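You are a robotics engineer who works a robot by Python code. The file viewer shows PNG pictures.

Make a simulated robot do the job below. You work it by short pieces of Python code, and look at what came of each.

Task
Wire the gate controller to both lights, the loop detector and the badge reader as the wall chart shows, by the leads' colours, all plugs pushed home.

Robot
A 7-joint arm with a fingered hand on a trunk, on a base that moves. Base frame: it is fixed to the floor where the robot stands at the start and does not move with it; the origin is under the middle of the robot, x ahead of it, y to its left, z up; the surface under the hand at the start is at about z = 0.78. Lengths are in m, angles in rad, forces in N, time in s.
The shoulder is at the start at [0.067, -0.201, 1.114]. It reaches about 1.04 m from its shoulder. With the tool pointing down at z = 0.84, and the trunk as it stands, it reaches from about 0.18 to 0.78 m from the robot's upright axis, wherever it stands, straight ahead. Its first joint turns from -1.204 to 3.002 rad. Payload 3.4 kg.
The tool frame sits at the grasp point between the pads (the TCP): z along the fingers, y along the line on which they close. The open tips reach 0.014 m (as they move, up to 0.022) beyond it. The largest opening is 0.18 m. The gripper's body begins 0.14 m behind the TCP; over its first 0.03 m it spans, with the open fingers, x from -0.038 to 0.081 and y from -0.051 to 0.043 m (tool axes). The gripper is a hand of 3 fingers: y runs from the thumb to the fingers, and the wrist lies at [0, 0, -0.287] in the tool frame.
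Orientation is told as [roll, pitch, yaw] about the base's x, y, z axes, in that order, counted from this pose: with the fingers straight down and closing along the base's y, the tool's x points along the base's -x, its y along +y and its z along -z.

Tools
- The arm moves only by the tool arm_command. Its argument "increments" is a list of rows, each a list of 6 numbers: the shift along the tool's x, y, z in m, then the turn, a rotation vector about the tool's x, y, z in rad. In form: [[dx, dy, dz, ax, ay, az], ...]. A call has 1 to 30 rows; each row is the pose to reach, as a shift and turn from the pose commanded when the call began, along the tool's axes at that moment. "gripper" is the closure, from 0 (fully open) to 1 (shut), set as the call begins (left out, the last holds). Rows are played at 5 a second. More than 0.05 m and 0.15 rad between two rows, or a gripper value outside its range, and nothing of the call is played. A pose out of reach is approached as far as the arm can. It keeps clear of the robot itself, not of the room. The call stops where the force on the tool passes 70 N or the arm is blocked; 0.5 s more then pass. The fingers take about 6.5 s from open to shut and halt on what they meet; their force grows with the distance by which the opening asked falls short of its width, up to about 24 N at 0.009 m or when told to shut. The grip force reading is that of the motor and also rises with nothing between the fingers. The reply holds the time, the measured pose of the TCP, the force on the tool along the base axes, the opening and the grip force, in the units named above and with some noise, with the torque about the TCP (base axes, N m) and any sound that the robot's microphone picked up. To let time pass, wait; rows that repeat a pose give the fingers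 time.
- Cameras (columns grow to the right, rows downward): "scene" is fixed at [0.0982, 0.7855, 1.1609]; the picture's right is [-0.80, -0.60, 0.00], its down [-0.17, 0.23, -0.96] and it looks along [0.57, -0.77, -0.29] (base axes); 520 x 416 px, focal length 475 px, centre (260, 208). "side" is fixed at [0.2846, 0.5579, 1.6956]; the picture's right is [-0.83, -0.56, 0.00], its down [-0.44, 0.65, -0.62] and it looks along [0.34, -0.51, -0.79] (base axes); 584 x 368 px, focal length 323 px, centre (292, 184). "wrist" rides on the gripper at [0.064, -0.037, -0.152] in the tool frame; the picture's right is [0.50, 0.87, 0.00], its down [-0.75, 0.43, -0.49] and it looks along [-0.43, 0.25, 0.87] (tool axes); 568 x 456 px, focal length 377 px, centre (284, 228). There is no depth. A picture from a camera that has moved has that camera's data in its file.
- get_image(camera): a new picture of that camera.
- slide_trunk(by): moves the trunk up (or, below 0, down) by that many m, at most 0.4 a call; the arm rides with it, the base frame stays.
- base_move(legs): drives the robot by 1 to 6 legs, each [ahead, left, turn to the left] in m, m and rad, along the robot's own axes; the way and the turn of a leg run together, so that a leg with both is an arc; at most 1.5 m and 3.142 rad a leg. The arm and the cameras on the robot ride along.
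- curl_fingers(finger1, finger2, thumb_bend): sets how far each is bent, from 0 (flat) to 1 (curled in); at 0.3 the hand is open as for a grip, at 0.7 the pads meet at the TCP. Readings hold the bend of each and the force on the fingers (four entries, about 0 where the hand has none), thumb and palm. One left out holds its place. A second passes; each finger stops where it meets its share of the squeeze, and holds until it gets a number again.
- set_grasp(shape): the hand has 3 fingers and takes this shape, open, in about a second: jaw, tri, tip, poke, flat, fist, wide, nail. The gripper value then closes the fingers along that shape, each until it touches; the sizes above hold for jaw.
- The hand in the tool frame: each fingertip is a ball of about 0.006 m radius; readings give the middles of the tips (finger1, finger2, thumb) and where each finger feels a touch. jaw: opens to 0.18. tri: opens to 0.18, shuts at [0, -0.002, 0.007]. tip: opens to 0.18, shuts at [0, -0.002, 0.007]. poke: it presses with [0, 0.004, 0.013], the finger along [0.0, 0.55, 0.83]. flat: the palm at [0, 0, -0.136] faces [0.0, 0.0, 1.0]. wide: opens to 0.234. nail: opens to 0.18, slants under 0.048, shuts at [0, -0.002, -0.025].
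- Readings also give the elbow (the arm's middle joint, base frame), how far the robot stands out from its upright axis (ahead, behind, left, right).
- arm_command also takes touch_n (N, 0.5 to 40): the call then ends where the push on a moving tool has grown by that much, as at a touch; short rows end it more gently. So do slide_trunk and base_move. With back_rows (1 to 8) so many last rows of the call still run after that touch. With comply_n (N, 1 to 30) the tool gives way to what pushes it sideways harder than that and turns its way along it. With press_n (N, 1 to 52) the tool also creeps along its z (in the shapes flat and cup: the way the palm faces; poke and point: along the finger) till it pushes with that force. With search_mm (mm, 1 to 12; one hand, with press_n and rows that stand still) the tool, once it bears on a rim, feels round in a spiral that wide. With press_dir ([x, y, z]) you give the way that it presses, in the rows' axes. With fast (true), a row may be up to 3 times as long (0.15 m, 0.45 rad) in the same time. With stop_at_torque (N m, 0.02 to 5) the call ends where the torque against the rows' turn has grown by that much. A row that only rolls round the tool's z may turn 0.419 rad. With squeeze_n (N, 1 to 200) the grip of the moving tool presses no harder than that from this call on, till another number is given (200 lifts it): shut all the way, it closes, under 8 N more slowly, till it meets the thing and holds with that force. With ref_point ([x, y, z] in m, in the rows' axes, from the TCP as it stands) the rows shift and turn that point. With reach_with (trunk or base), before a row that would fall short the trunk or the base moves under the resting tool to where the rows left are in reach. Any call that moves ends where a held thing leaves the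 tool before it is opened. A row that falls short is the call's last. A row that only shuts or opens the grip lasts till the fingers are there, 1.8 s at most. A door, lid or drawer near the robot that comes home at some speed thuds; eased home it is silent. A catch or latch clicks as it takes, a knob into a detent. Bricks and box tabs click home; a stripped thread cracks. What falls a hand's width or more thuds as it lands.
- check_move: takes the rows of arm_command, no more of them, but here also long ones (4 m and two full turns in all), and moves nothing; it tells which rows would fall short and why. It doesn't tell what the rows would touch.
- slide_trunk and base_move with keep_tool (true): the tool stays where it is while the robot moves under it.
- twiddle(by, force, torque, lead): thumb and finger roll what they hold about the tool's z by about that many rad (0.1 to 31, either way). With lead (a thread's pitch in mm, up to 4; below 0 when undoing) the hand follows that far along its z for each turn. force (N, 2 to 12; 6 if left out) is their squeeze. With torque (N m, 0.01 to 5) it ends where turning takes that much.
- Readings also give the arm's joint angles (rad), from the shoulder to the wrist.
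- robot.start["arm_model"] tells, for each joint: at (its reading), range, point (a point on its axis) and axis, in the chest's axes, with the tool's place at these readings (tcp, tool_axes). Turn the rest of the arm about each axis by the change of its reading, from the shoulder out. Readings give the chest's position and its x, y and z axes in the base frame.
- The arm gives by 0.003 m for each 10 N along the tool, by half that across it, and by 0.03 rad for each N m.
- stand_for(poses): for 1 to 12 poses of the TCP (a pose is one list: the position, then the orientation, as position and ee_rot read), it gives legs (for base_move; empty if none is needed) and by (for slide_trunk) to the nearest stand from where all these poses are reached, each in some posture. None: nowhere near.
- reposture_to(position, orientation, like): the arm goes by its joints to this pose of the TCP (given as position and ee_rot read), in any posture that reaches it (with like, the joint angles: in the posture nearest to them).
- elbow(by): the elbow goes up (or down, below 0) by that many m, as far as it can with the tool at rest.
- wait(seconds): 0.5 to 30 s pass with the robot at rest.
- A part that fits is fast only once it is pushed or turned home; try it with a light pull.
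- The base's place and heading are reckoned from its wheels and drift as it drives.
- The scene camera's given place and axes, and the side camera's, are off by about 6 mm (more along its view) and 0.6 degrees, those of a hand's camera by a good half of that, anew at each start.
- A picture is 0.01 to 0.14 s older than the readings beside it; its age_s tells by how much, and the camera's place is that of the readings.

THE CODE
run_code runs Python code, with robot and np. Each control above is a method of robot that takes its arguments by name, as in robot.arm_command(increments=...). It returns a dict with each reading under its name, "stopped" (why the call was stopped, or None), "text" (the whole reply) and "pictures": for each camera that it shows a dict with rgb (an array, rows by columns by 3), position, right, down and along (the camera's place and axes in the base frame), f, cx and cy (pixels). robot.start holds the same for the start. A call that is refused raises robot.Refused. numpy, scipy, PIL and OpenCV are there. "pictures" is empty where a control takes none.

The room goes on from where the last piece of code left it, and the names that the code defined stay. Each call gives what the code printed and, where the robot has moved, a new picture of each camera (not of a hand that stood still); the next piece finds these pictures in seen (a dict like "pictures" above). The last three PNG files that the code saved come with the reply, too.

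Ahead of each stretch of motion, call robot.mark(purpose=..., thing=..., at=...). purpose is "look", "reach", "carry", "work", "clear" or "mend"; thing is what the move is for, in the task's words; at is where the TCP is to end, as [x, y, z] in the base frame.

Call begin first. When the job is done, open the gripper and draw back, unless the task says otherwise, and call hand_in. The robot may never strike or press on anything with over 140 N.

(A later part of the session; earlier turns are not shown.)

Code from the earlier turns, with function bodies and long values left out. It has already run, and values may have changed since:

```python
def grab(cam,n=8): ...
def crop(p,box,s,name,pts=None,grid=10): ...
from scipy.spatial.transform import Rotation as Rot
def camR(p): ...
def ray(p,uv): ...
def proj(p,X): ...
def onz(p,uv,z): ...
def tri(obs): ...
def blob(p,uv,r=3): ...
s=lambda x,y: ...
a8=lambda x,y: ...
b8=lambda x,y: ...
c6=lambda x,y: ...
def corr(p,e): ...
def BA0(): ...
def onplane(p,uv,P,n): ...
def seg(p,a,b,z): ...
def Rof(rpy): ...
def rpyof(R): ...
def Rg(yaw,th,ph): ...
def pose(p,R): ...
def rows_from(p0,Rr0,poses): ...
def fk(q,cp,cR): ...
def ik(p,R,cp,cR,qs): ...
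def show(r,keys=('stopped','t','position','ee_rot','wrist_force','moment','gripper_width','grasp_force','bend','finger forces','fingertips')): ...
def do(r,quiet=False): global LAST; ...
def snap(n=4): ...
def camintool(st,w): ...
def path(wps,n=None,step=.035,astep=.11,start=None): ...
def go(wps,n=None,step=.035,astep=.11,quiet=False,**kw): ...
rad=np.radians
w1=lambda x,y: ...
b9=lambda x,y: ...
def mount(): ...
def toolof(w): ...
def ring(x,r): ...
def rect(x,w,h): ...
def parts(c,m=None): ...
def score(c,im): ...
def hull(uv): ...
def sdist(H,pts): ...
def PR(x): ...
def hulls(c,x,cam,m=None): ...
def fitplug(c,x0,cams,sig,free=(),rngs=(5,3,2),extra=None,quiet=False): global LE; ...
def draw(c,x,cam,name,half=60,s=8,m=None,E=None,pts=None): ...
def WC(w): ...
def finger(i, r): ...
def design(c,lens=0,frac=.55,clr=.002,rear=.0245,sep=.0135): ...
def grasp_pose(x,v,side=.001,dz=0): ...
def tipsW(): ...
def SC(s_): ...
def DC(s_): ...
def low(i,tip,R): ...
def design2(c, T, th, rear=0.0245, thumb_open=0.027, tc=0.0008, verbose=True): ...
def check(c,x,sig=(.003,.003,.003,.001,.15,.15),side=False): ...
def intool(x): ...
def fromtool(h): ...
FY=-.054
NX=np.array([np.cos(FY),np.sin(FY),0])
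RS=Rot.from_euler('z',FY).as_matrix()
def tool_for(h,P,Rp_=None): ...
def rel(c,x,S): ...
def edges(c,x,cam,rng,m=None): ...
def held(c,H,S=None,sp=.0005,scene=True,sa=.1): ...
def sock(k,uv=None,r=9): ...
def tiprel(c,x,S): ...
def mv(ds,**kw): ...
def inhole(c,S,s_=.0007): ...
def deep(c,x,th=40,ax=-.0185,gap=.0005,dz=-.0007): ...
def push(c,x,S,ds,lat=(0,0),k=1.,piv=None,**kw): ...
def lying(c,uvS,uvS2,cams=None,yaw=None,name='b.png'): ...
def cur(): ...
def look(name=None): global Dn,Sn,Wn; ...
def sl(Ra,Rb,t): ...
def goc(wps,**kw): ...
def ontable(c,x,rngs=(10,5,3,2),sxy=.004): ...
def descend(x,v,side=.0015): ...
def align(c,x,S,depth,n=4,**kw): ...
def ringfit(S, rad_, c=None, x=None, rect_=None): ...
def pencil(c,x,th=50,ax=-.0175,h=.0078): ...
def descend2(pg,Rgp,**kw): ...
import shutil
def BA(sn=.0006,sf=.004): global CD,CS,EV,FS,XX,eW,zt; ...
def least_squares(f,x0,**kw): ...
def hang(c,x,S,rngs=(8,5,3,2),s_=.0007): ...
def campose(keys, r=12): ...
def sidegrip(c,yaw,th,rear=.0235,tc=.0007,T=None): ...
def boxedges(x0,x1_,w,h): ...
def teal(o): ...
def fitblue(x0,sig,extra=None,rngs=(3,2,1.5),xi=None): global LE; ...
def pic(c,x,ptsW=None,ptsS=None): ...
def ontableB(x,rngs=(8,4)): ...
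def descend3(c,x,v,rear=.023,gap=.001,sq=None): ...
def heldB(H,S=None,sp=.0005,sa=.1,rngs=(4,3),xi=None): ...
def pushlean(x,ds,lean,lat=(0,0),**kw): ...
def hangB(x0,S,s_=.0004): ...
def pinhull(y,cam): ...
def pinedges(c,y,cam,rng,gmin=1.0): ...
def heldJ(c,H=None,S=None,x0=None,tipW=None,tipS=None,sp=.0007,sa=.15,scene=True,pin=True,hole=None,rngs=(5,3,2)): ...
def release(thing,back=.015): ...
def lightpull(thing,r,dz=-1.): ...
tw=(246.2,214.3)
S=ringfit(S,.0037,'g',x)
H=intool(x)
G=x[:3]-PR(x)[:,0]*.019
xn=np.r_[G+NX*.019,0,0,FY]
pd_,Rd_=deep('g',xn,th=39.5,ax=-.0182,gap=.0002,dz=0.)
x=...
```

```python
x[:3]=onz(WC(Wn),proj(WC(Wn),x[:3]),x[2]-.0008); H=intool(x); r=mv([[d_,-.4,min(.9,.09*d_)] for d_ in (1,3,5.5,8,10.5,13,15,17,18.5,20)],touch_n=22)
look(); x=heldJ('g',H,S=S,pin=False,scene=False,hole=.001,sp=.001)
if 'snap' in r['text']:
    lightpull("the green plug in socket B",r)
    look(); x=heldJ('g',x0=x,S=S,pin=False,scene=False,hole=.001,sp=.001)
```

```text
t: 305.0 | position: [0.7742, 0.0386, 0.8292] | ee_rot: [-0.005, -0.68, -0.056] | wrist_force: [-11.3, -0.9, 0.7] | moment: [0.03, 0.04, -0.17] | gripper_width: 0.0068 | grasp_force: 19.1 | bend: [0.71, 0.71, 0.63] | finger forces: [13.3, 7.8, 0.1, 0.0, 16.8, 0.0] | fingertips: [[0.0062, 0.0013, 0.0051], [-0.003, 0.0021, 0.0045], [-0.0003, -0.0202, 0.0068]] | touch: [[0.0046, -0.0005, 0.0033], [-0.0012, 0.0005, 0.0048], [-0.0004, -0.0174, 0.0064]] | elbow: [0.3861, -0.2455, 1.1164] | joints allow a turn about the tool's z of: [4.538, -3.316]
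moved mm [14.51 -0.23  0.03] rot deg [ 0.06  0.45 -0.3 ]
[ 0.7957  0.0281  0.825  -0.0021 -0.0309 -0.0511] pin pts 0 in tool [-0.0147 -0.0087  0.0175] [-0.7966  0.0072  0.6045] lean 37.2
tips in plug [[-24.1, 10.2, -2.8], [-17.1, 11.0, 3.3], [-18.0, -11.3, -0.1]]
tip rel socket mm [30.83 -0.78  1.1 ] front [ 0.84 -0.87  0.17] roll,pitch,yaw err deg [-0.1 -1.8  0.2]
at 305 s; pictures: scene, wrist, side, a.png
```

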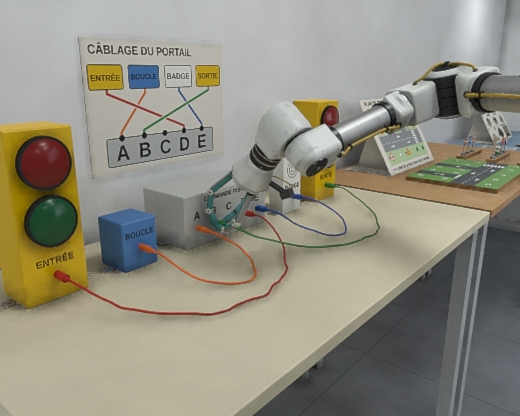

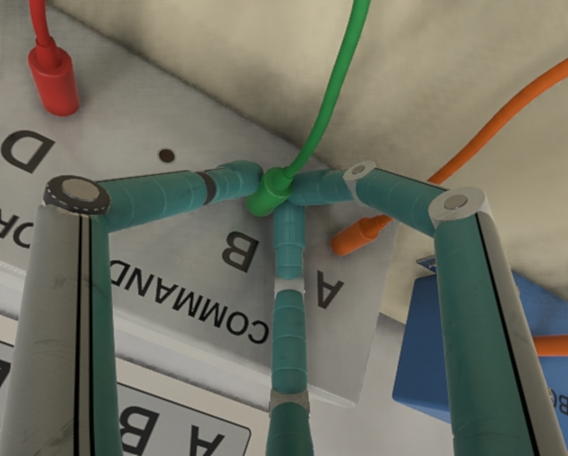

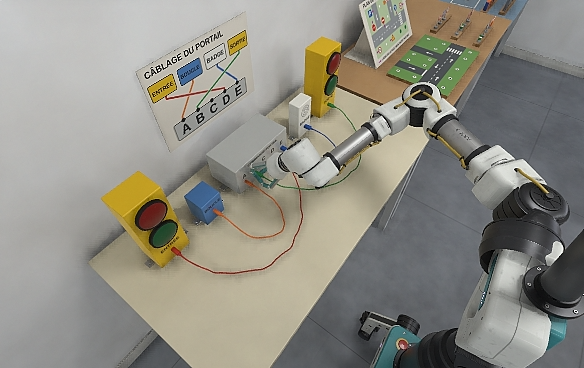

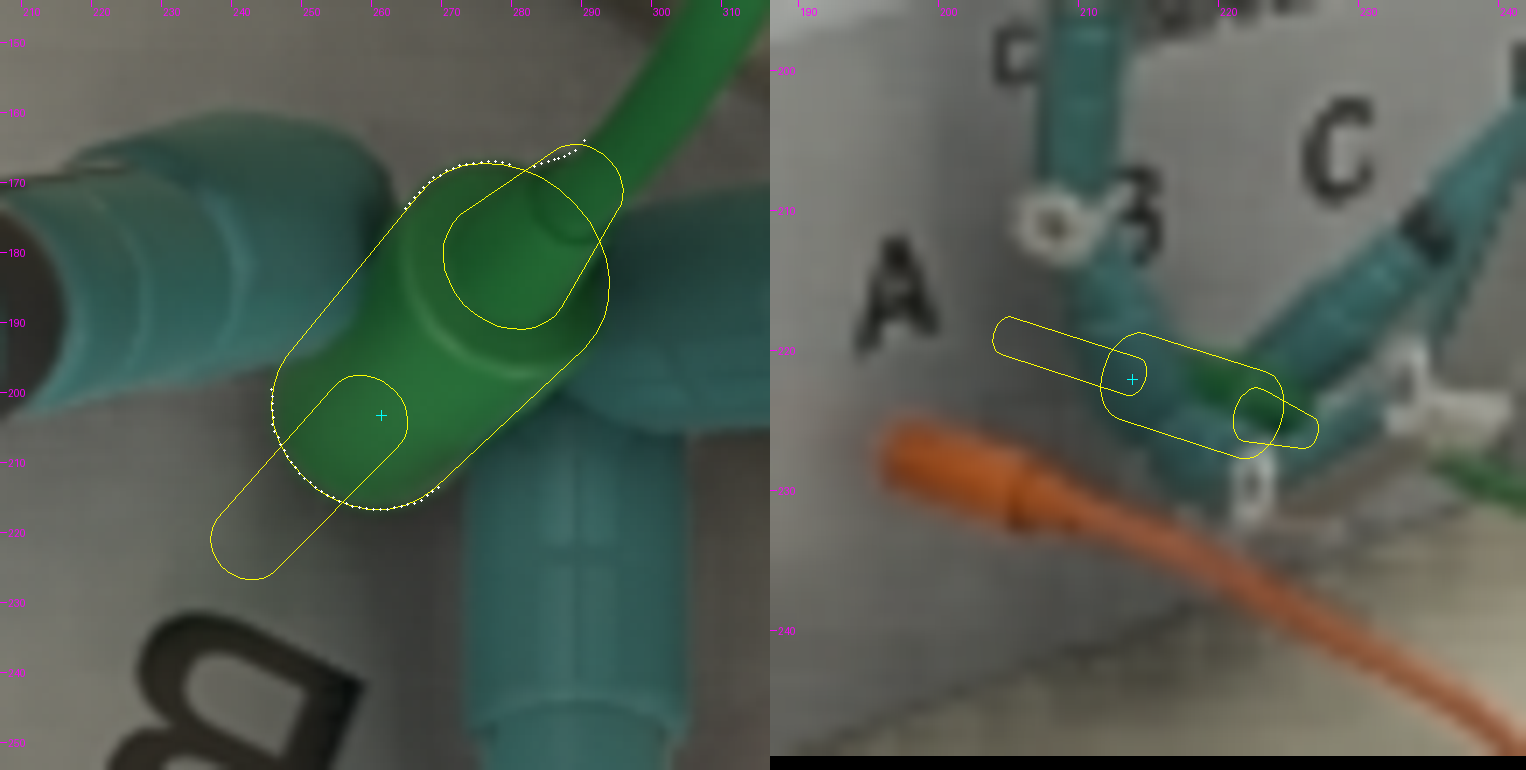

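```python
H=intool(x); r=mv([[d_,0,0] for d_ in (1,2,3)],touch_n=9)
look(); x=heldJ('g',H,S=S,pin=False,scene=False,hole=.001,sp=.001)
if 'snap' in r['text']:
    lightpull("the green plug in socket B",r)
    look(); x=heldJ('g',x0=x,S=S,pin=False,scene=False,hole=.001,sp=.001)
```

```text
t: 305.8 | position: [0.776, 0.0387, 0.8288] | ee_rot: [-0.005, -0.68, -0.056] | wrist_force: [-12.2, -1.8, 0.0] | moment: [0.05, 0.08, -0.19] | gripper_width: 0.0068 | grasp_force: 19.2 | bend: [0.71, 0.71, 0.63] | finger forces: [13.2, 7.9, 0.0, 0.1, 16.8, 0.1] | fingertips: [[0.0062, 0.0013, 0.0051], [-0.003, 0.0021, 0.0045], [-0.0003, -0.0202, 0.0068]] | touch: [[0.0037, -0.0004, 0.004], [-0.0007, -0.0001, 0.0048], [0.0009, -0.0147, 0.006]] | elbow: [0.3887, -0.2426, 1.1165] | joints allow a turn about the tool's z of: [4.538, -3.316] | heard: snap
moved mm [ 2.45  0.84 -0.06] rot deg [-0.    0.    0.01]
[ 0.7977  0.0288  0.825  -0.0022 -0.0265 -0.0507] pin pts 0 in tool [-0.0144 -0.0088  0.0172] [-0.794   0.0075  0.6079] lean 37.4
tips in plug [[-23.6, 10.3, -2.9], [-16.6, 11.0, 3.1], [-17.6, -11.3, -0.3]]
tip rel socket mm [32.8   0.03  0.98] front [ 2.81 -0.07  0.19] roll,pitch,yaw err deg [-0.1 -1.5  0.2]
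t: 307.1 | position: [0.7731, 0.0386, 0.8289] | ee_rot: [-0.004, -0.688, -0.051] | wrist_force: [4.9, 0.4, -0.5] | moment: [0.01, -0.03, 0.0] | gripper_width: 0.0071 | grasp_force: 18.2 | bend: [0.71, 0.71, 0.63] | finger forces: [14.0, 7.9, 0.0, 0.1, 14.9, 0.0] | fingertips: [[0.0045, 0.0022, 0.0042], [-0.0036, 0.0023, 0.0053], [-0.0003, -0.0202, 0.0068]] | touch: [[0.0025, -0.0009, 0.0041], [-0.0017, 0.0, 0.0057], [-0.0001, -0.0159, 0.0055]] | elbow: [0.3845, -0.2451, 1.1175] | joints allow a turn about the tool's z of: [4.538, -3.316]
moved mm [-3.44 -0.54 -0.23] rot deg [-0.03 -0.52  0.26]
[ 0.7969  0.0285  0.8248 -0.0022 -0.0397 -0.0571] pin pts 0 in tool [-0.0163 -0.0087  0.0189] [-0.7965 -0.0034  0.6047] lean 37.2
tips in plug [[-25.5, 10.8, -0.9], [-18.4, 11.0, 3.2], [-20.0, -11.6, 0.0]]
tip rel socket mm [32.02 -0.52  1.2 ] front [ 2.04 -0.42  0.01] roll,pitch,yaw err deg [-0.1 -2.3 -0.2]
at 307 s; pictures: scene, wrist, side, a.png
```

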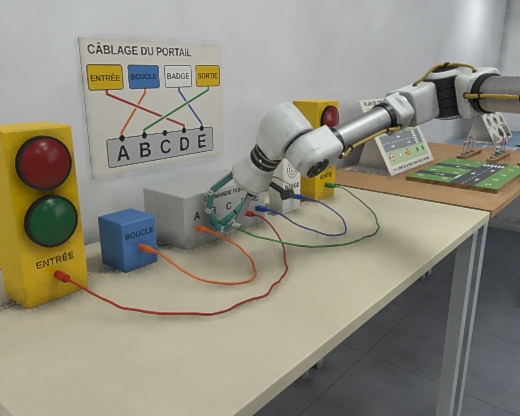

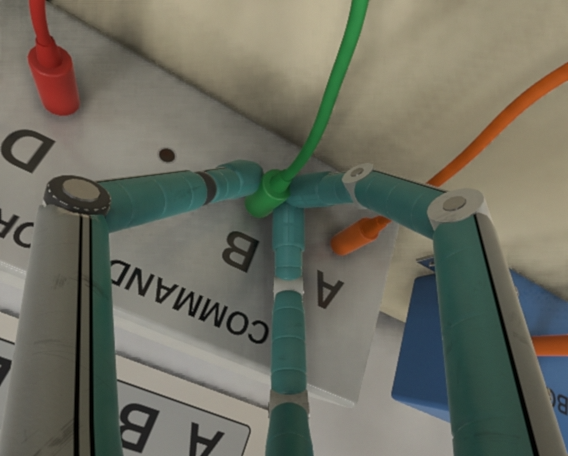

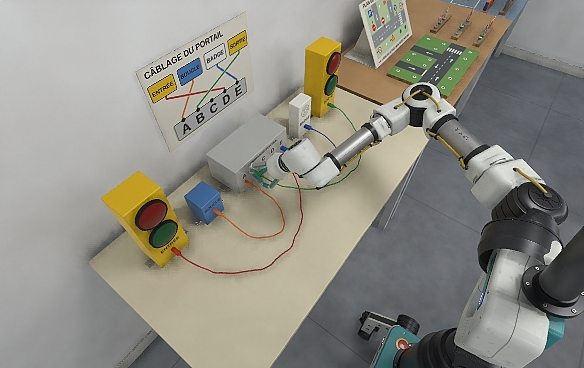

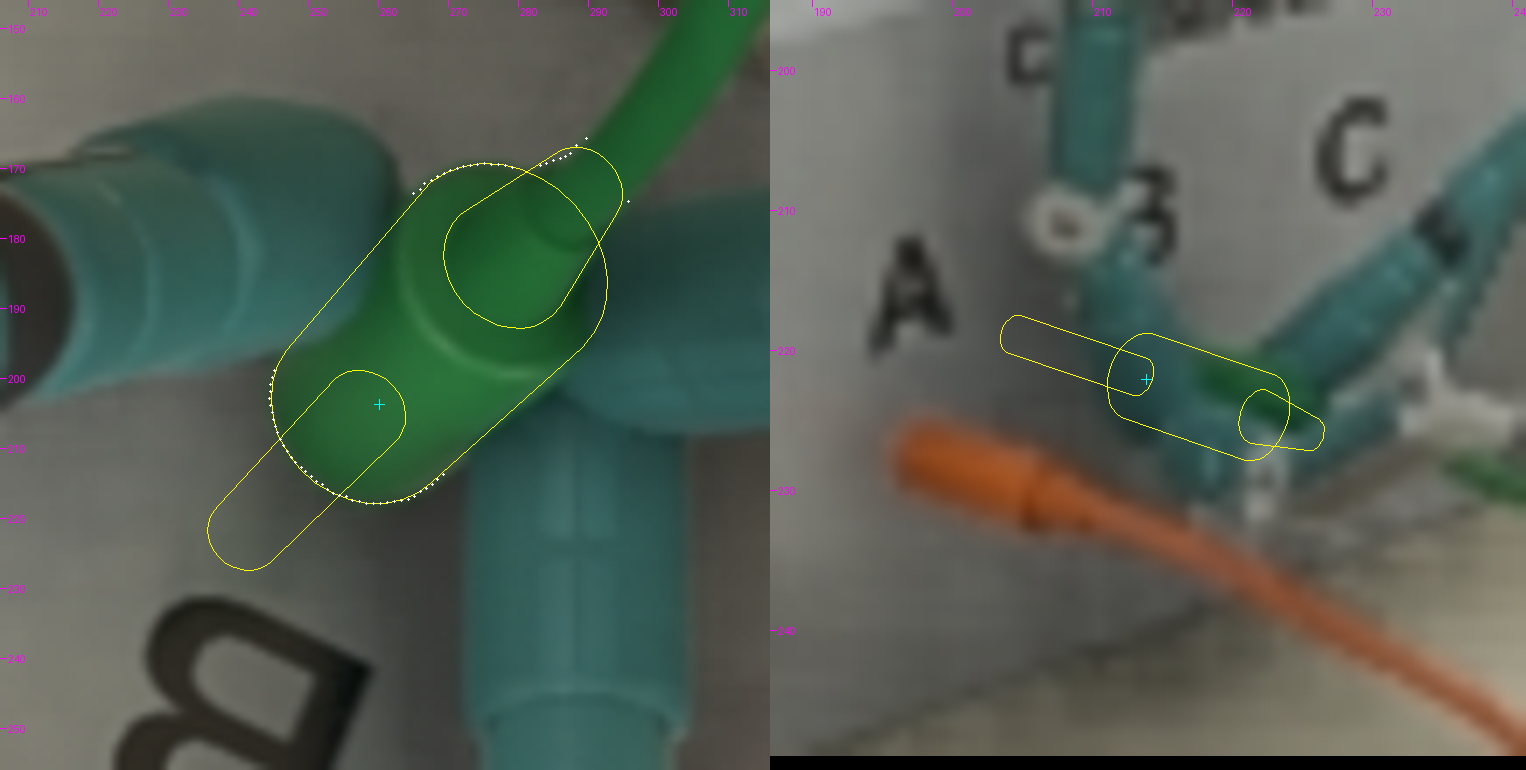

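```python
release("green plug in socket B",back=.018)
look(); crop(Wn,(20,20,420,280),3,'c.png',grid=0)
p,R=cur(); Rf=Rg(FY,rad(30),0); pf=np.array([.52,0.,1.02])
robot.mark(purpose="clear",thing="hand away from the wired gate controller",at=[float(a) for a in pf])
goc([(np.array([.66,.03,.935]),sl(R,Rf,.4))],n=5)
goc([(pf,Rf)],n=8,gripper=0.,squeeze_n=200)
look(); crop(Sn,(20,150,400,330),4,'a.png',grid=0); crop(Dn,(150,70,390,290),4.5,'b.png',grid=0)
```

```text
t: 308.5 | position: [0.7711, 0.0394, 0.8306] | ee_rot: [-0.004, -0.687, -0.05] | wrist_force: [0.9, 2.2, -1.1] | mean force: [1.19, 1.02, 0.16] | moment: [0.01, 0.0, 0.01] | gripper_width: 0.0154 | grasp_force: 1.4 | bend: [0.71, 0.7, 0.6] | finger forces: [2.2, 0.0, 0.0, 0.0, 0.0, 0.1] | fingertips: [[0.0045, 0.0022, 0.0042], [-0.0058, 0.0025, 0.0073], [0.0, -0.0279, 0.0067]] | touch: [[0.0028, -0.0011, 0.0037], -, -] | elbow: [0.3846, -0.2473, 1.1156]
t: 309.8 | position: [0.7541, 0.0435, 0.8596] | ee_rot: [-0.004, -0.687, -0.05] | wrist_force: [-0.8, -0.8, -0.2] | moment: [-0.01, -0.01, 0.0] | gripper_width: 0.017 | grasp_force: 0.1 | bend: [0.7, 0.7, 0.6] | finger forces: [0.0, 0.0, 0.0, 0.0, 0.0, 0.1] | fingertips: [[0.0059, 0.0024, 0.0072], [-0.0058, 0.0025, 0.0073], [-0.0002, -0.029, 0.0071]] | elbow: [0.3804, -0.2546, 1.1365] | joints allow a turn about the tool's z of: [4.538, -3.316]
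t: 311.3 | position: [0.6586, 0.0283, 0.935] | ee_rot: [-0.002, -0.629, -0.053] | wrist_force: [-0.1, -0.6, -0.4] | moment: [-0.05, -0.02, -0.02] | gripper_width: 0.0172 | grasp_force: 0.0 | bend: [0.7, 0.7, 0.6] | finger forces: [0.1, 0.1, 0.1, 0.0, 0.0, 0.1] | fingertips: [[0.0059, 0.0024, 0.0072], [-0.0058, 0.0025, 0.0073], [-0.0002, -0.029, 0.0071]] | elbow: [0.3354, -0.2972, 1.1767] | joints allow a turn about the tool's z of: [3.491, -3.142]
t: 314.0 | position: [0.5238, 0.0, 1.0223] | ee_rot: [-0.001, -0.515, -0.05] | wrist_force: [0.0, 0.2, 0.2] | moment: [0.01, 0.01, -0.06] | gripper_width: 0.1799 | grasp_force: 0.2 | bend: [0.3, 0.3, 0.27] | finger forces: [0.0, 0.1, 0.0, 0.0, 0.0, 0.0] | fingertips: [[0.0841, 0.0477, 0.0081], [-0.0836, 0.0483, 0.0085], [0.0002, -0.0959, 0.0079]] | elbow: [0.338, -0.3025, 1.0865] | joints allow a turn about the tool's z of: [0.0, 0.0]
at 314 s; pictures: scene, wrist, side, c.png, a.png, b.png
```

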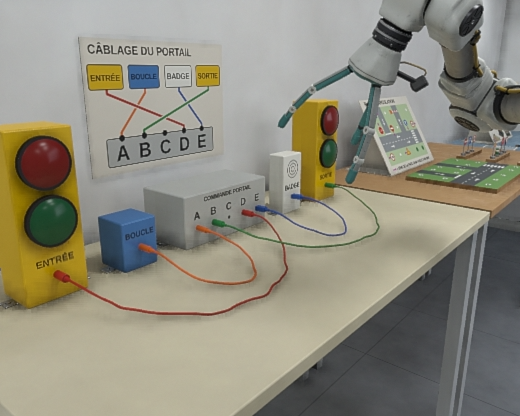

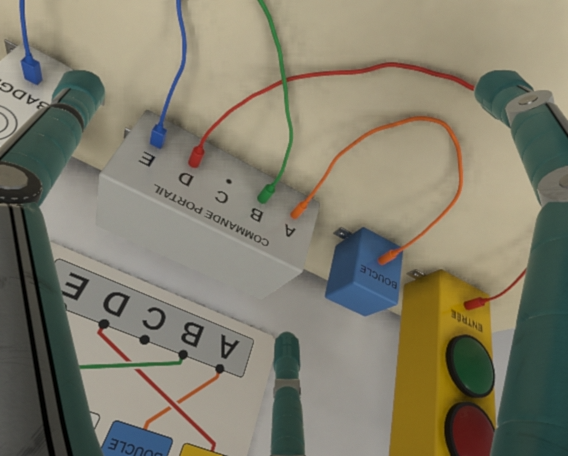

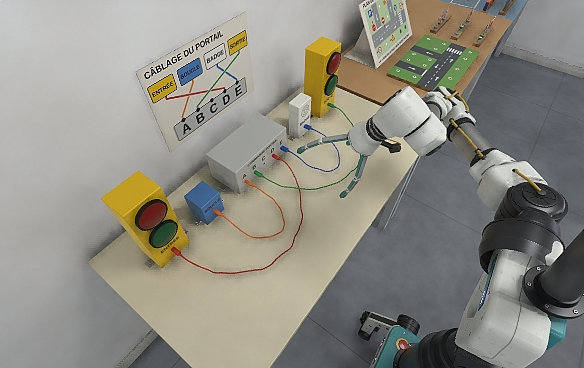

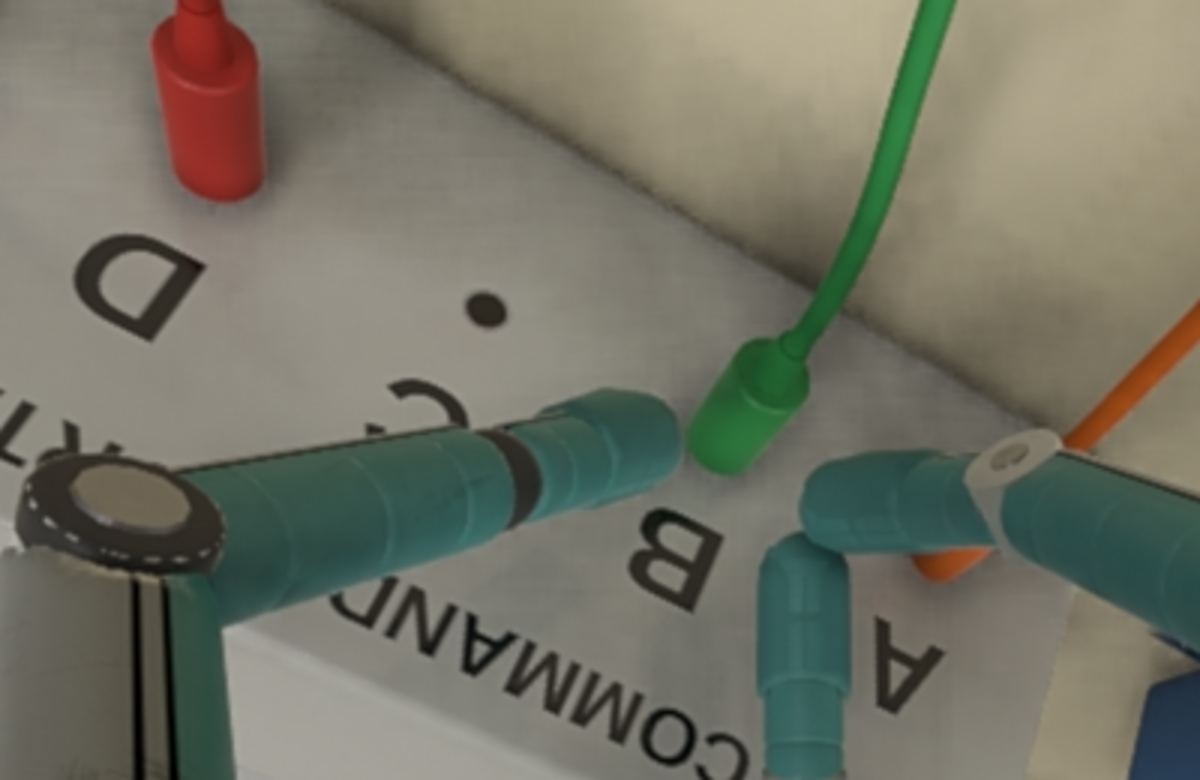

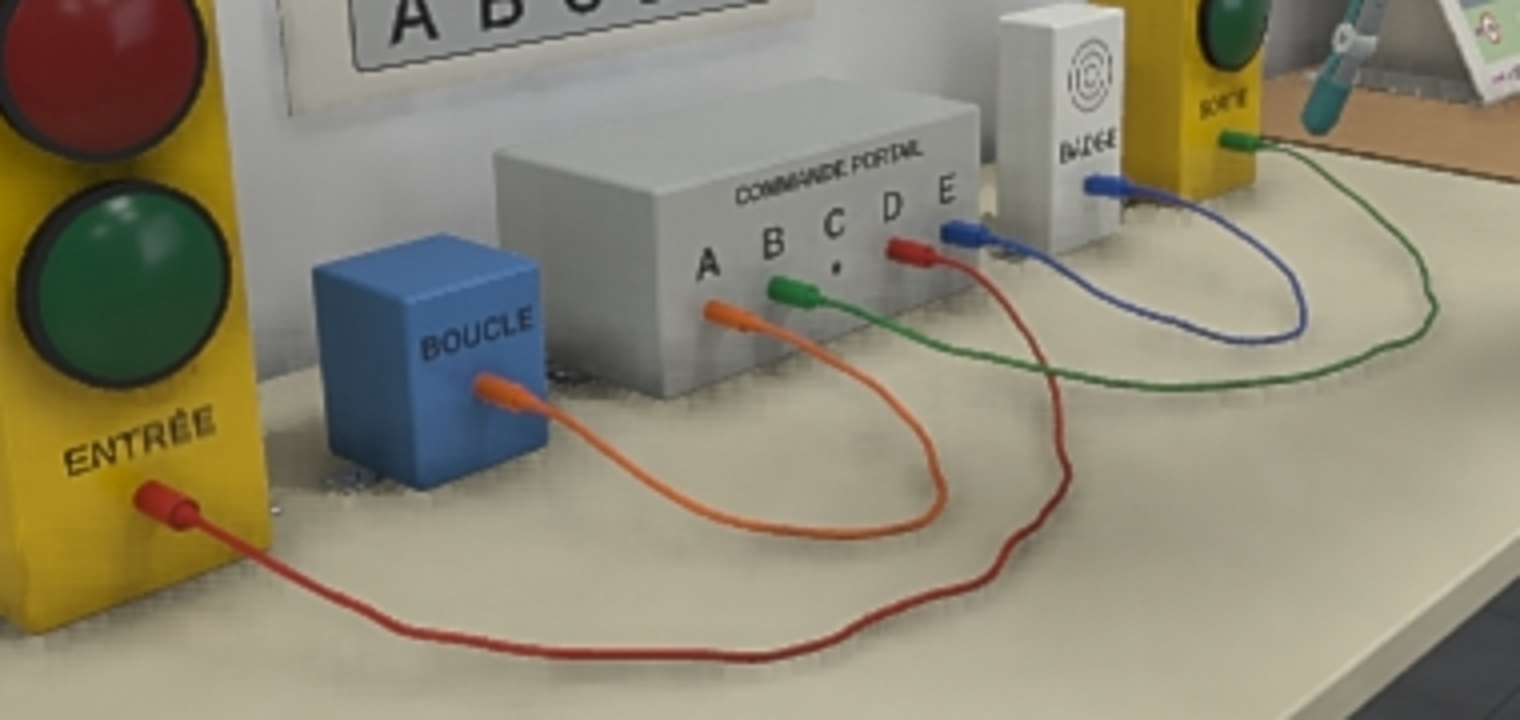

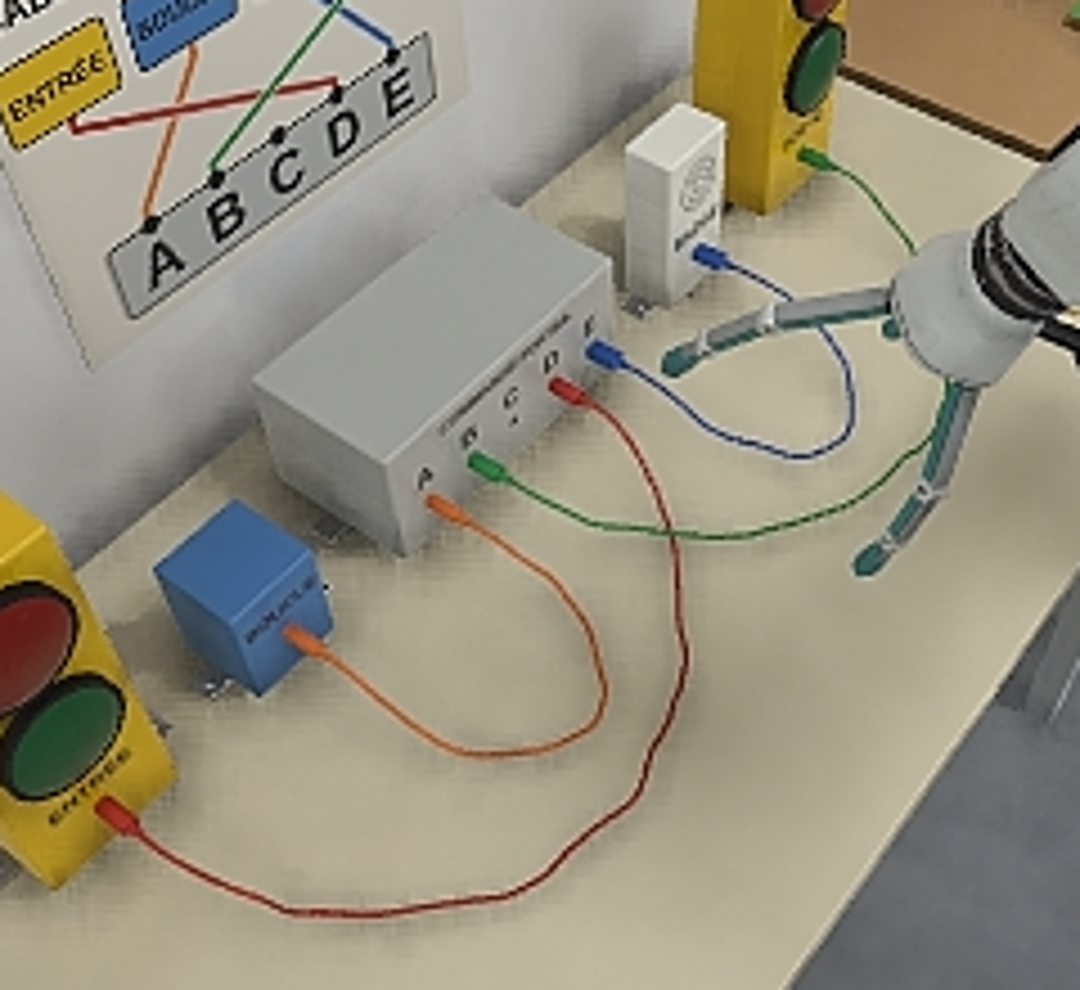

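Request:
hand_in()

```text
Handed in.
```

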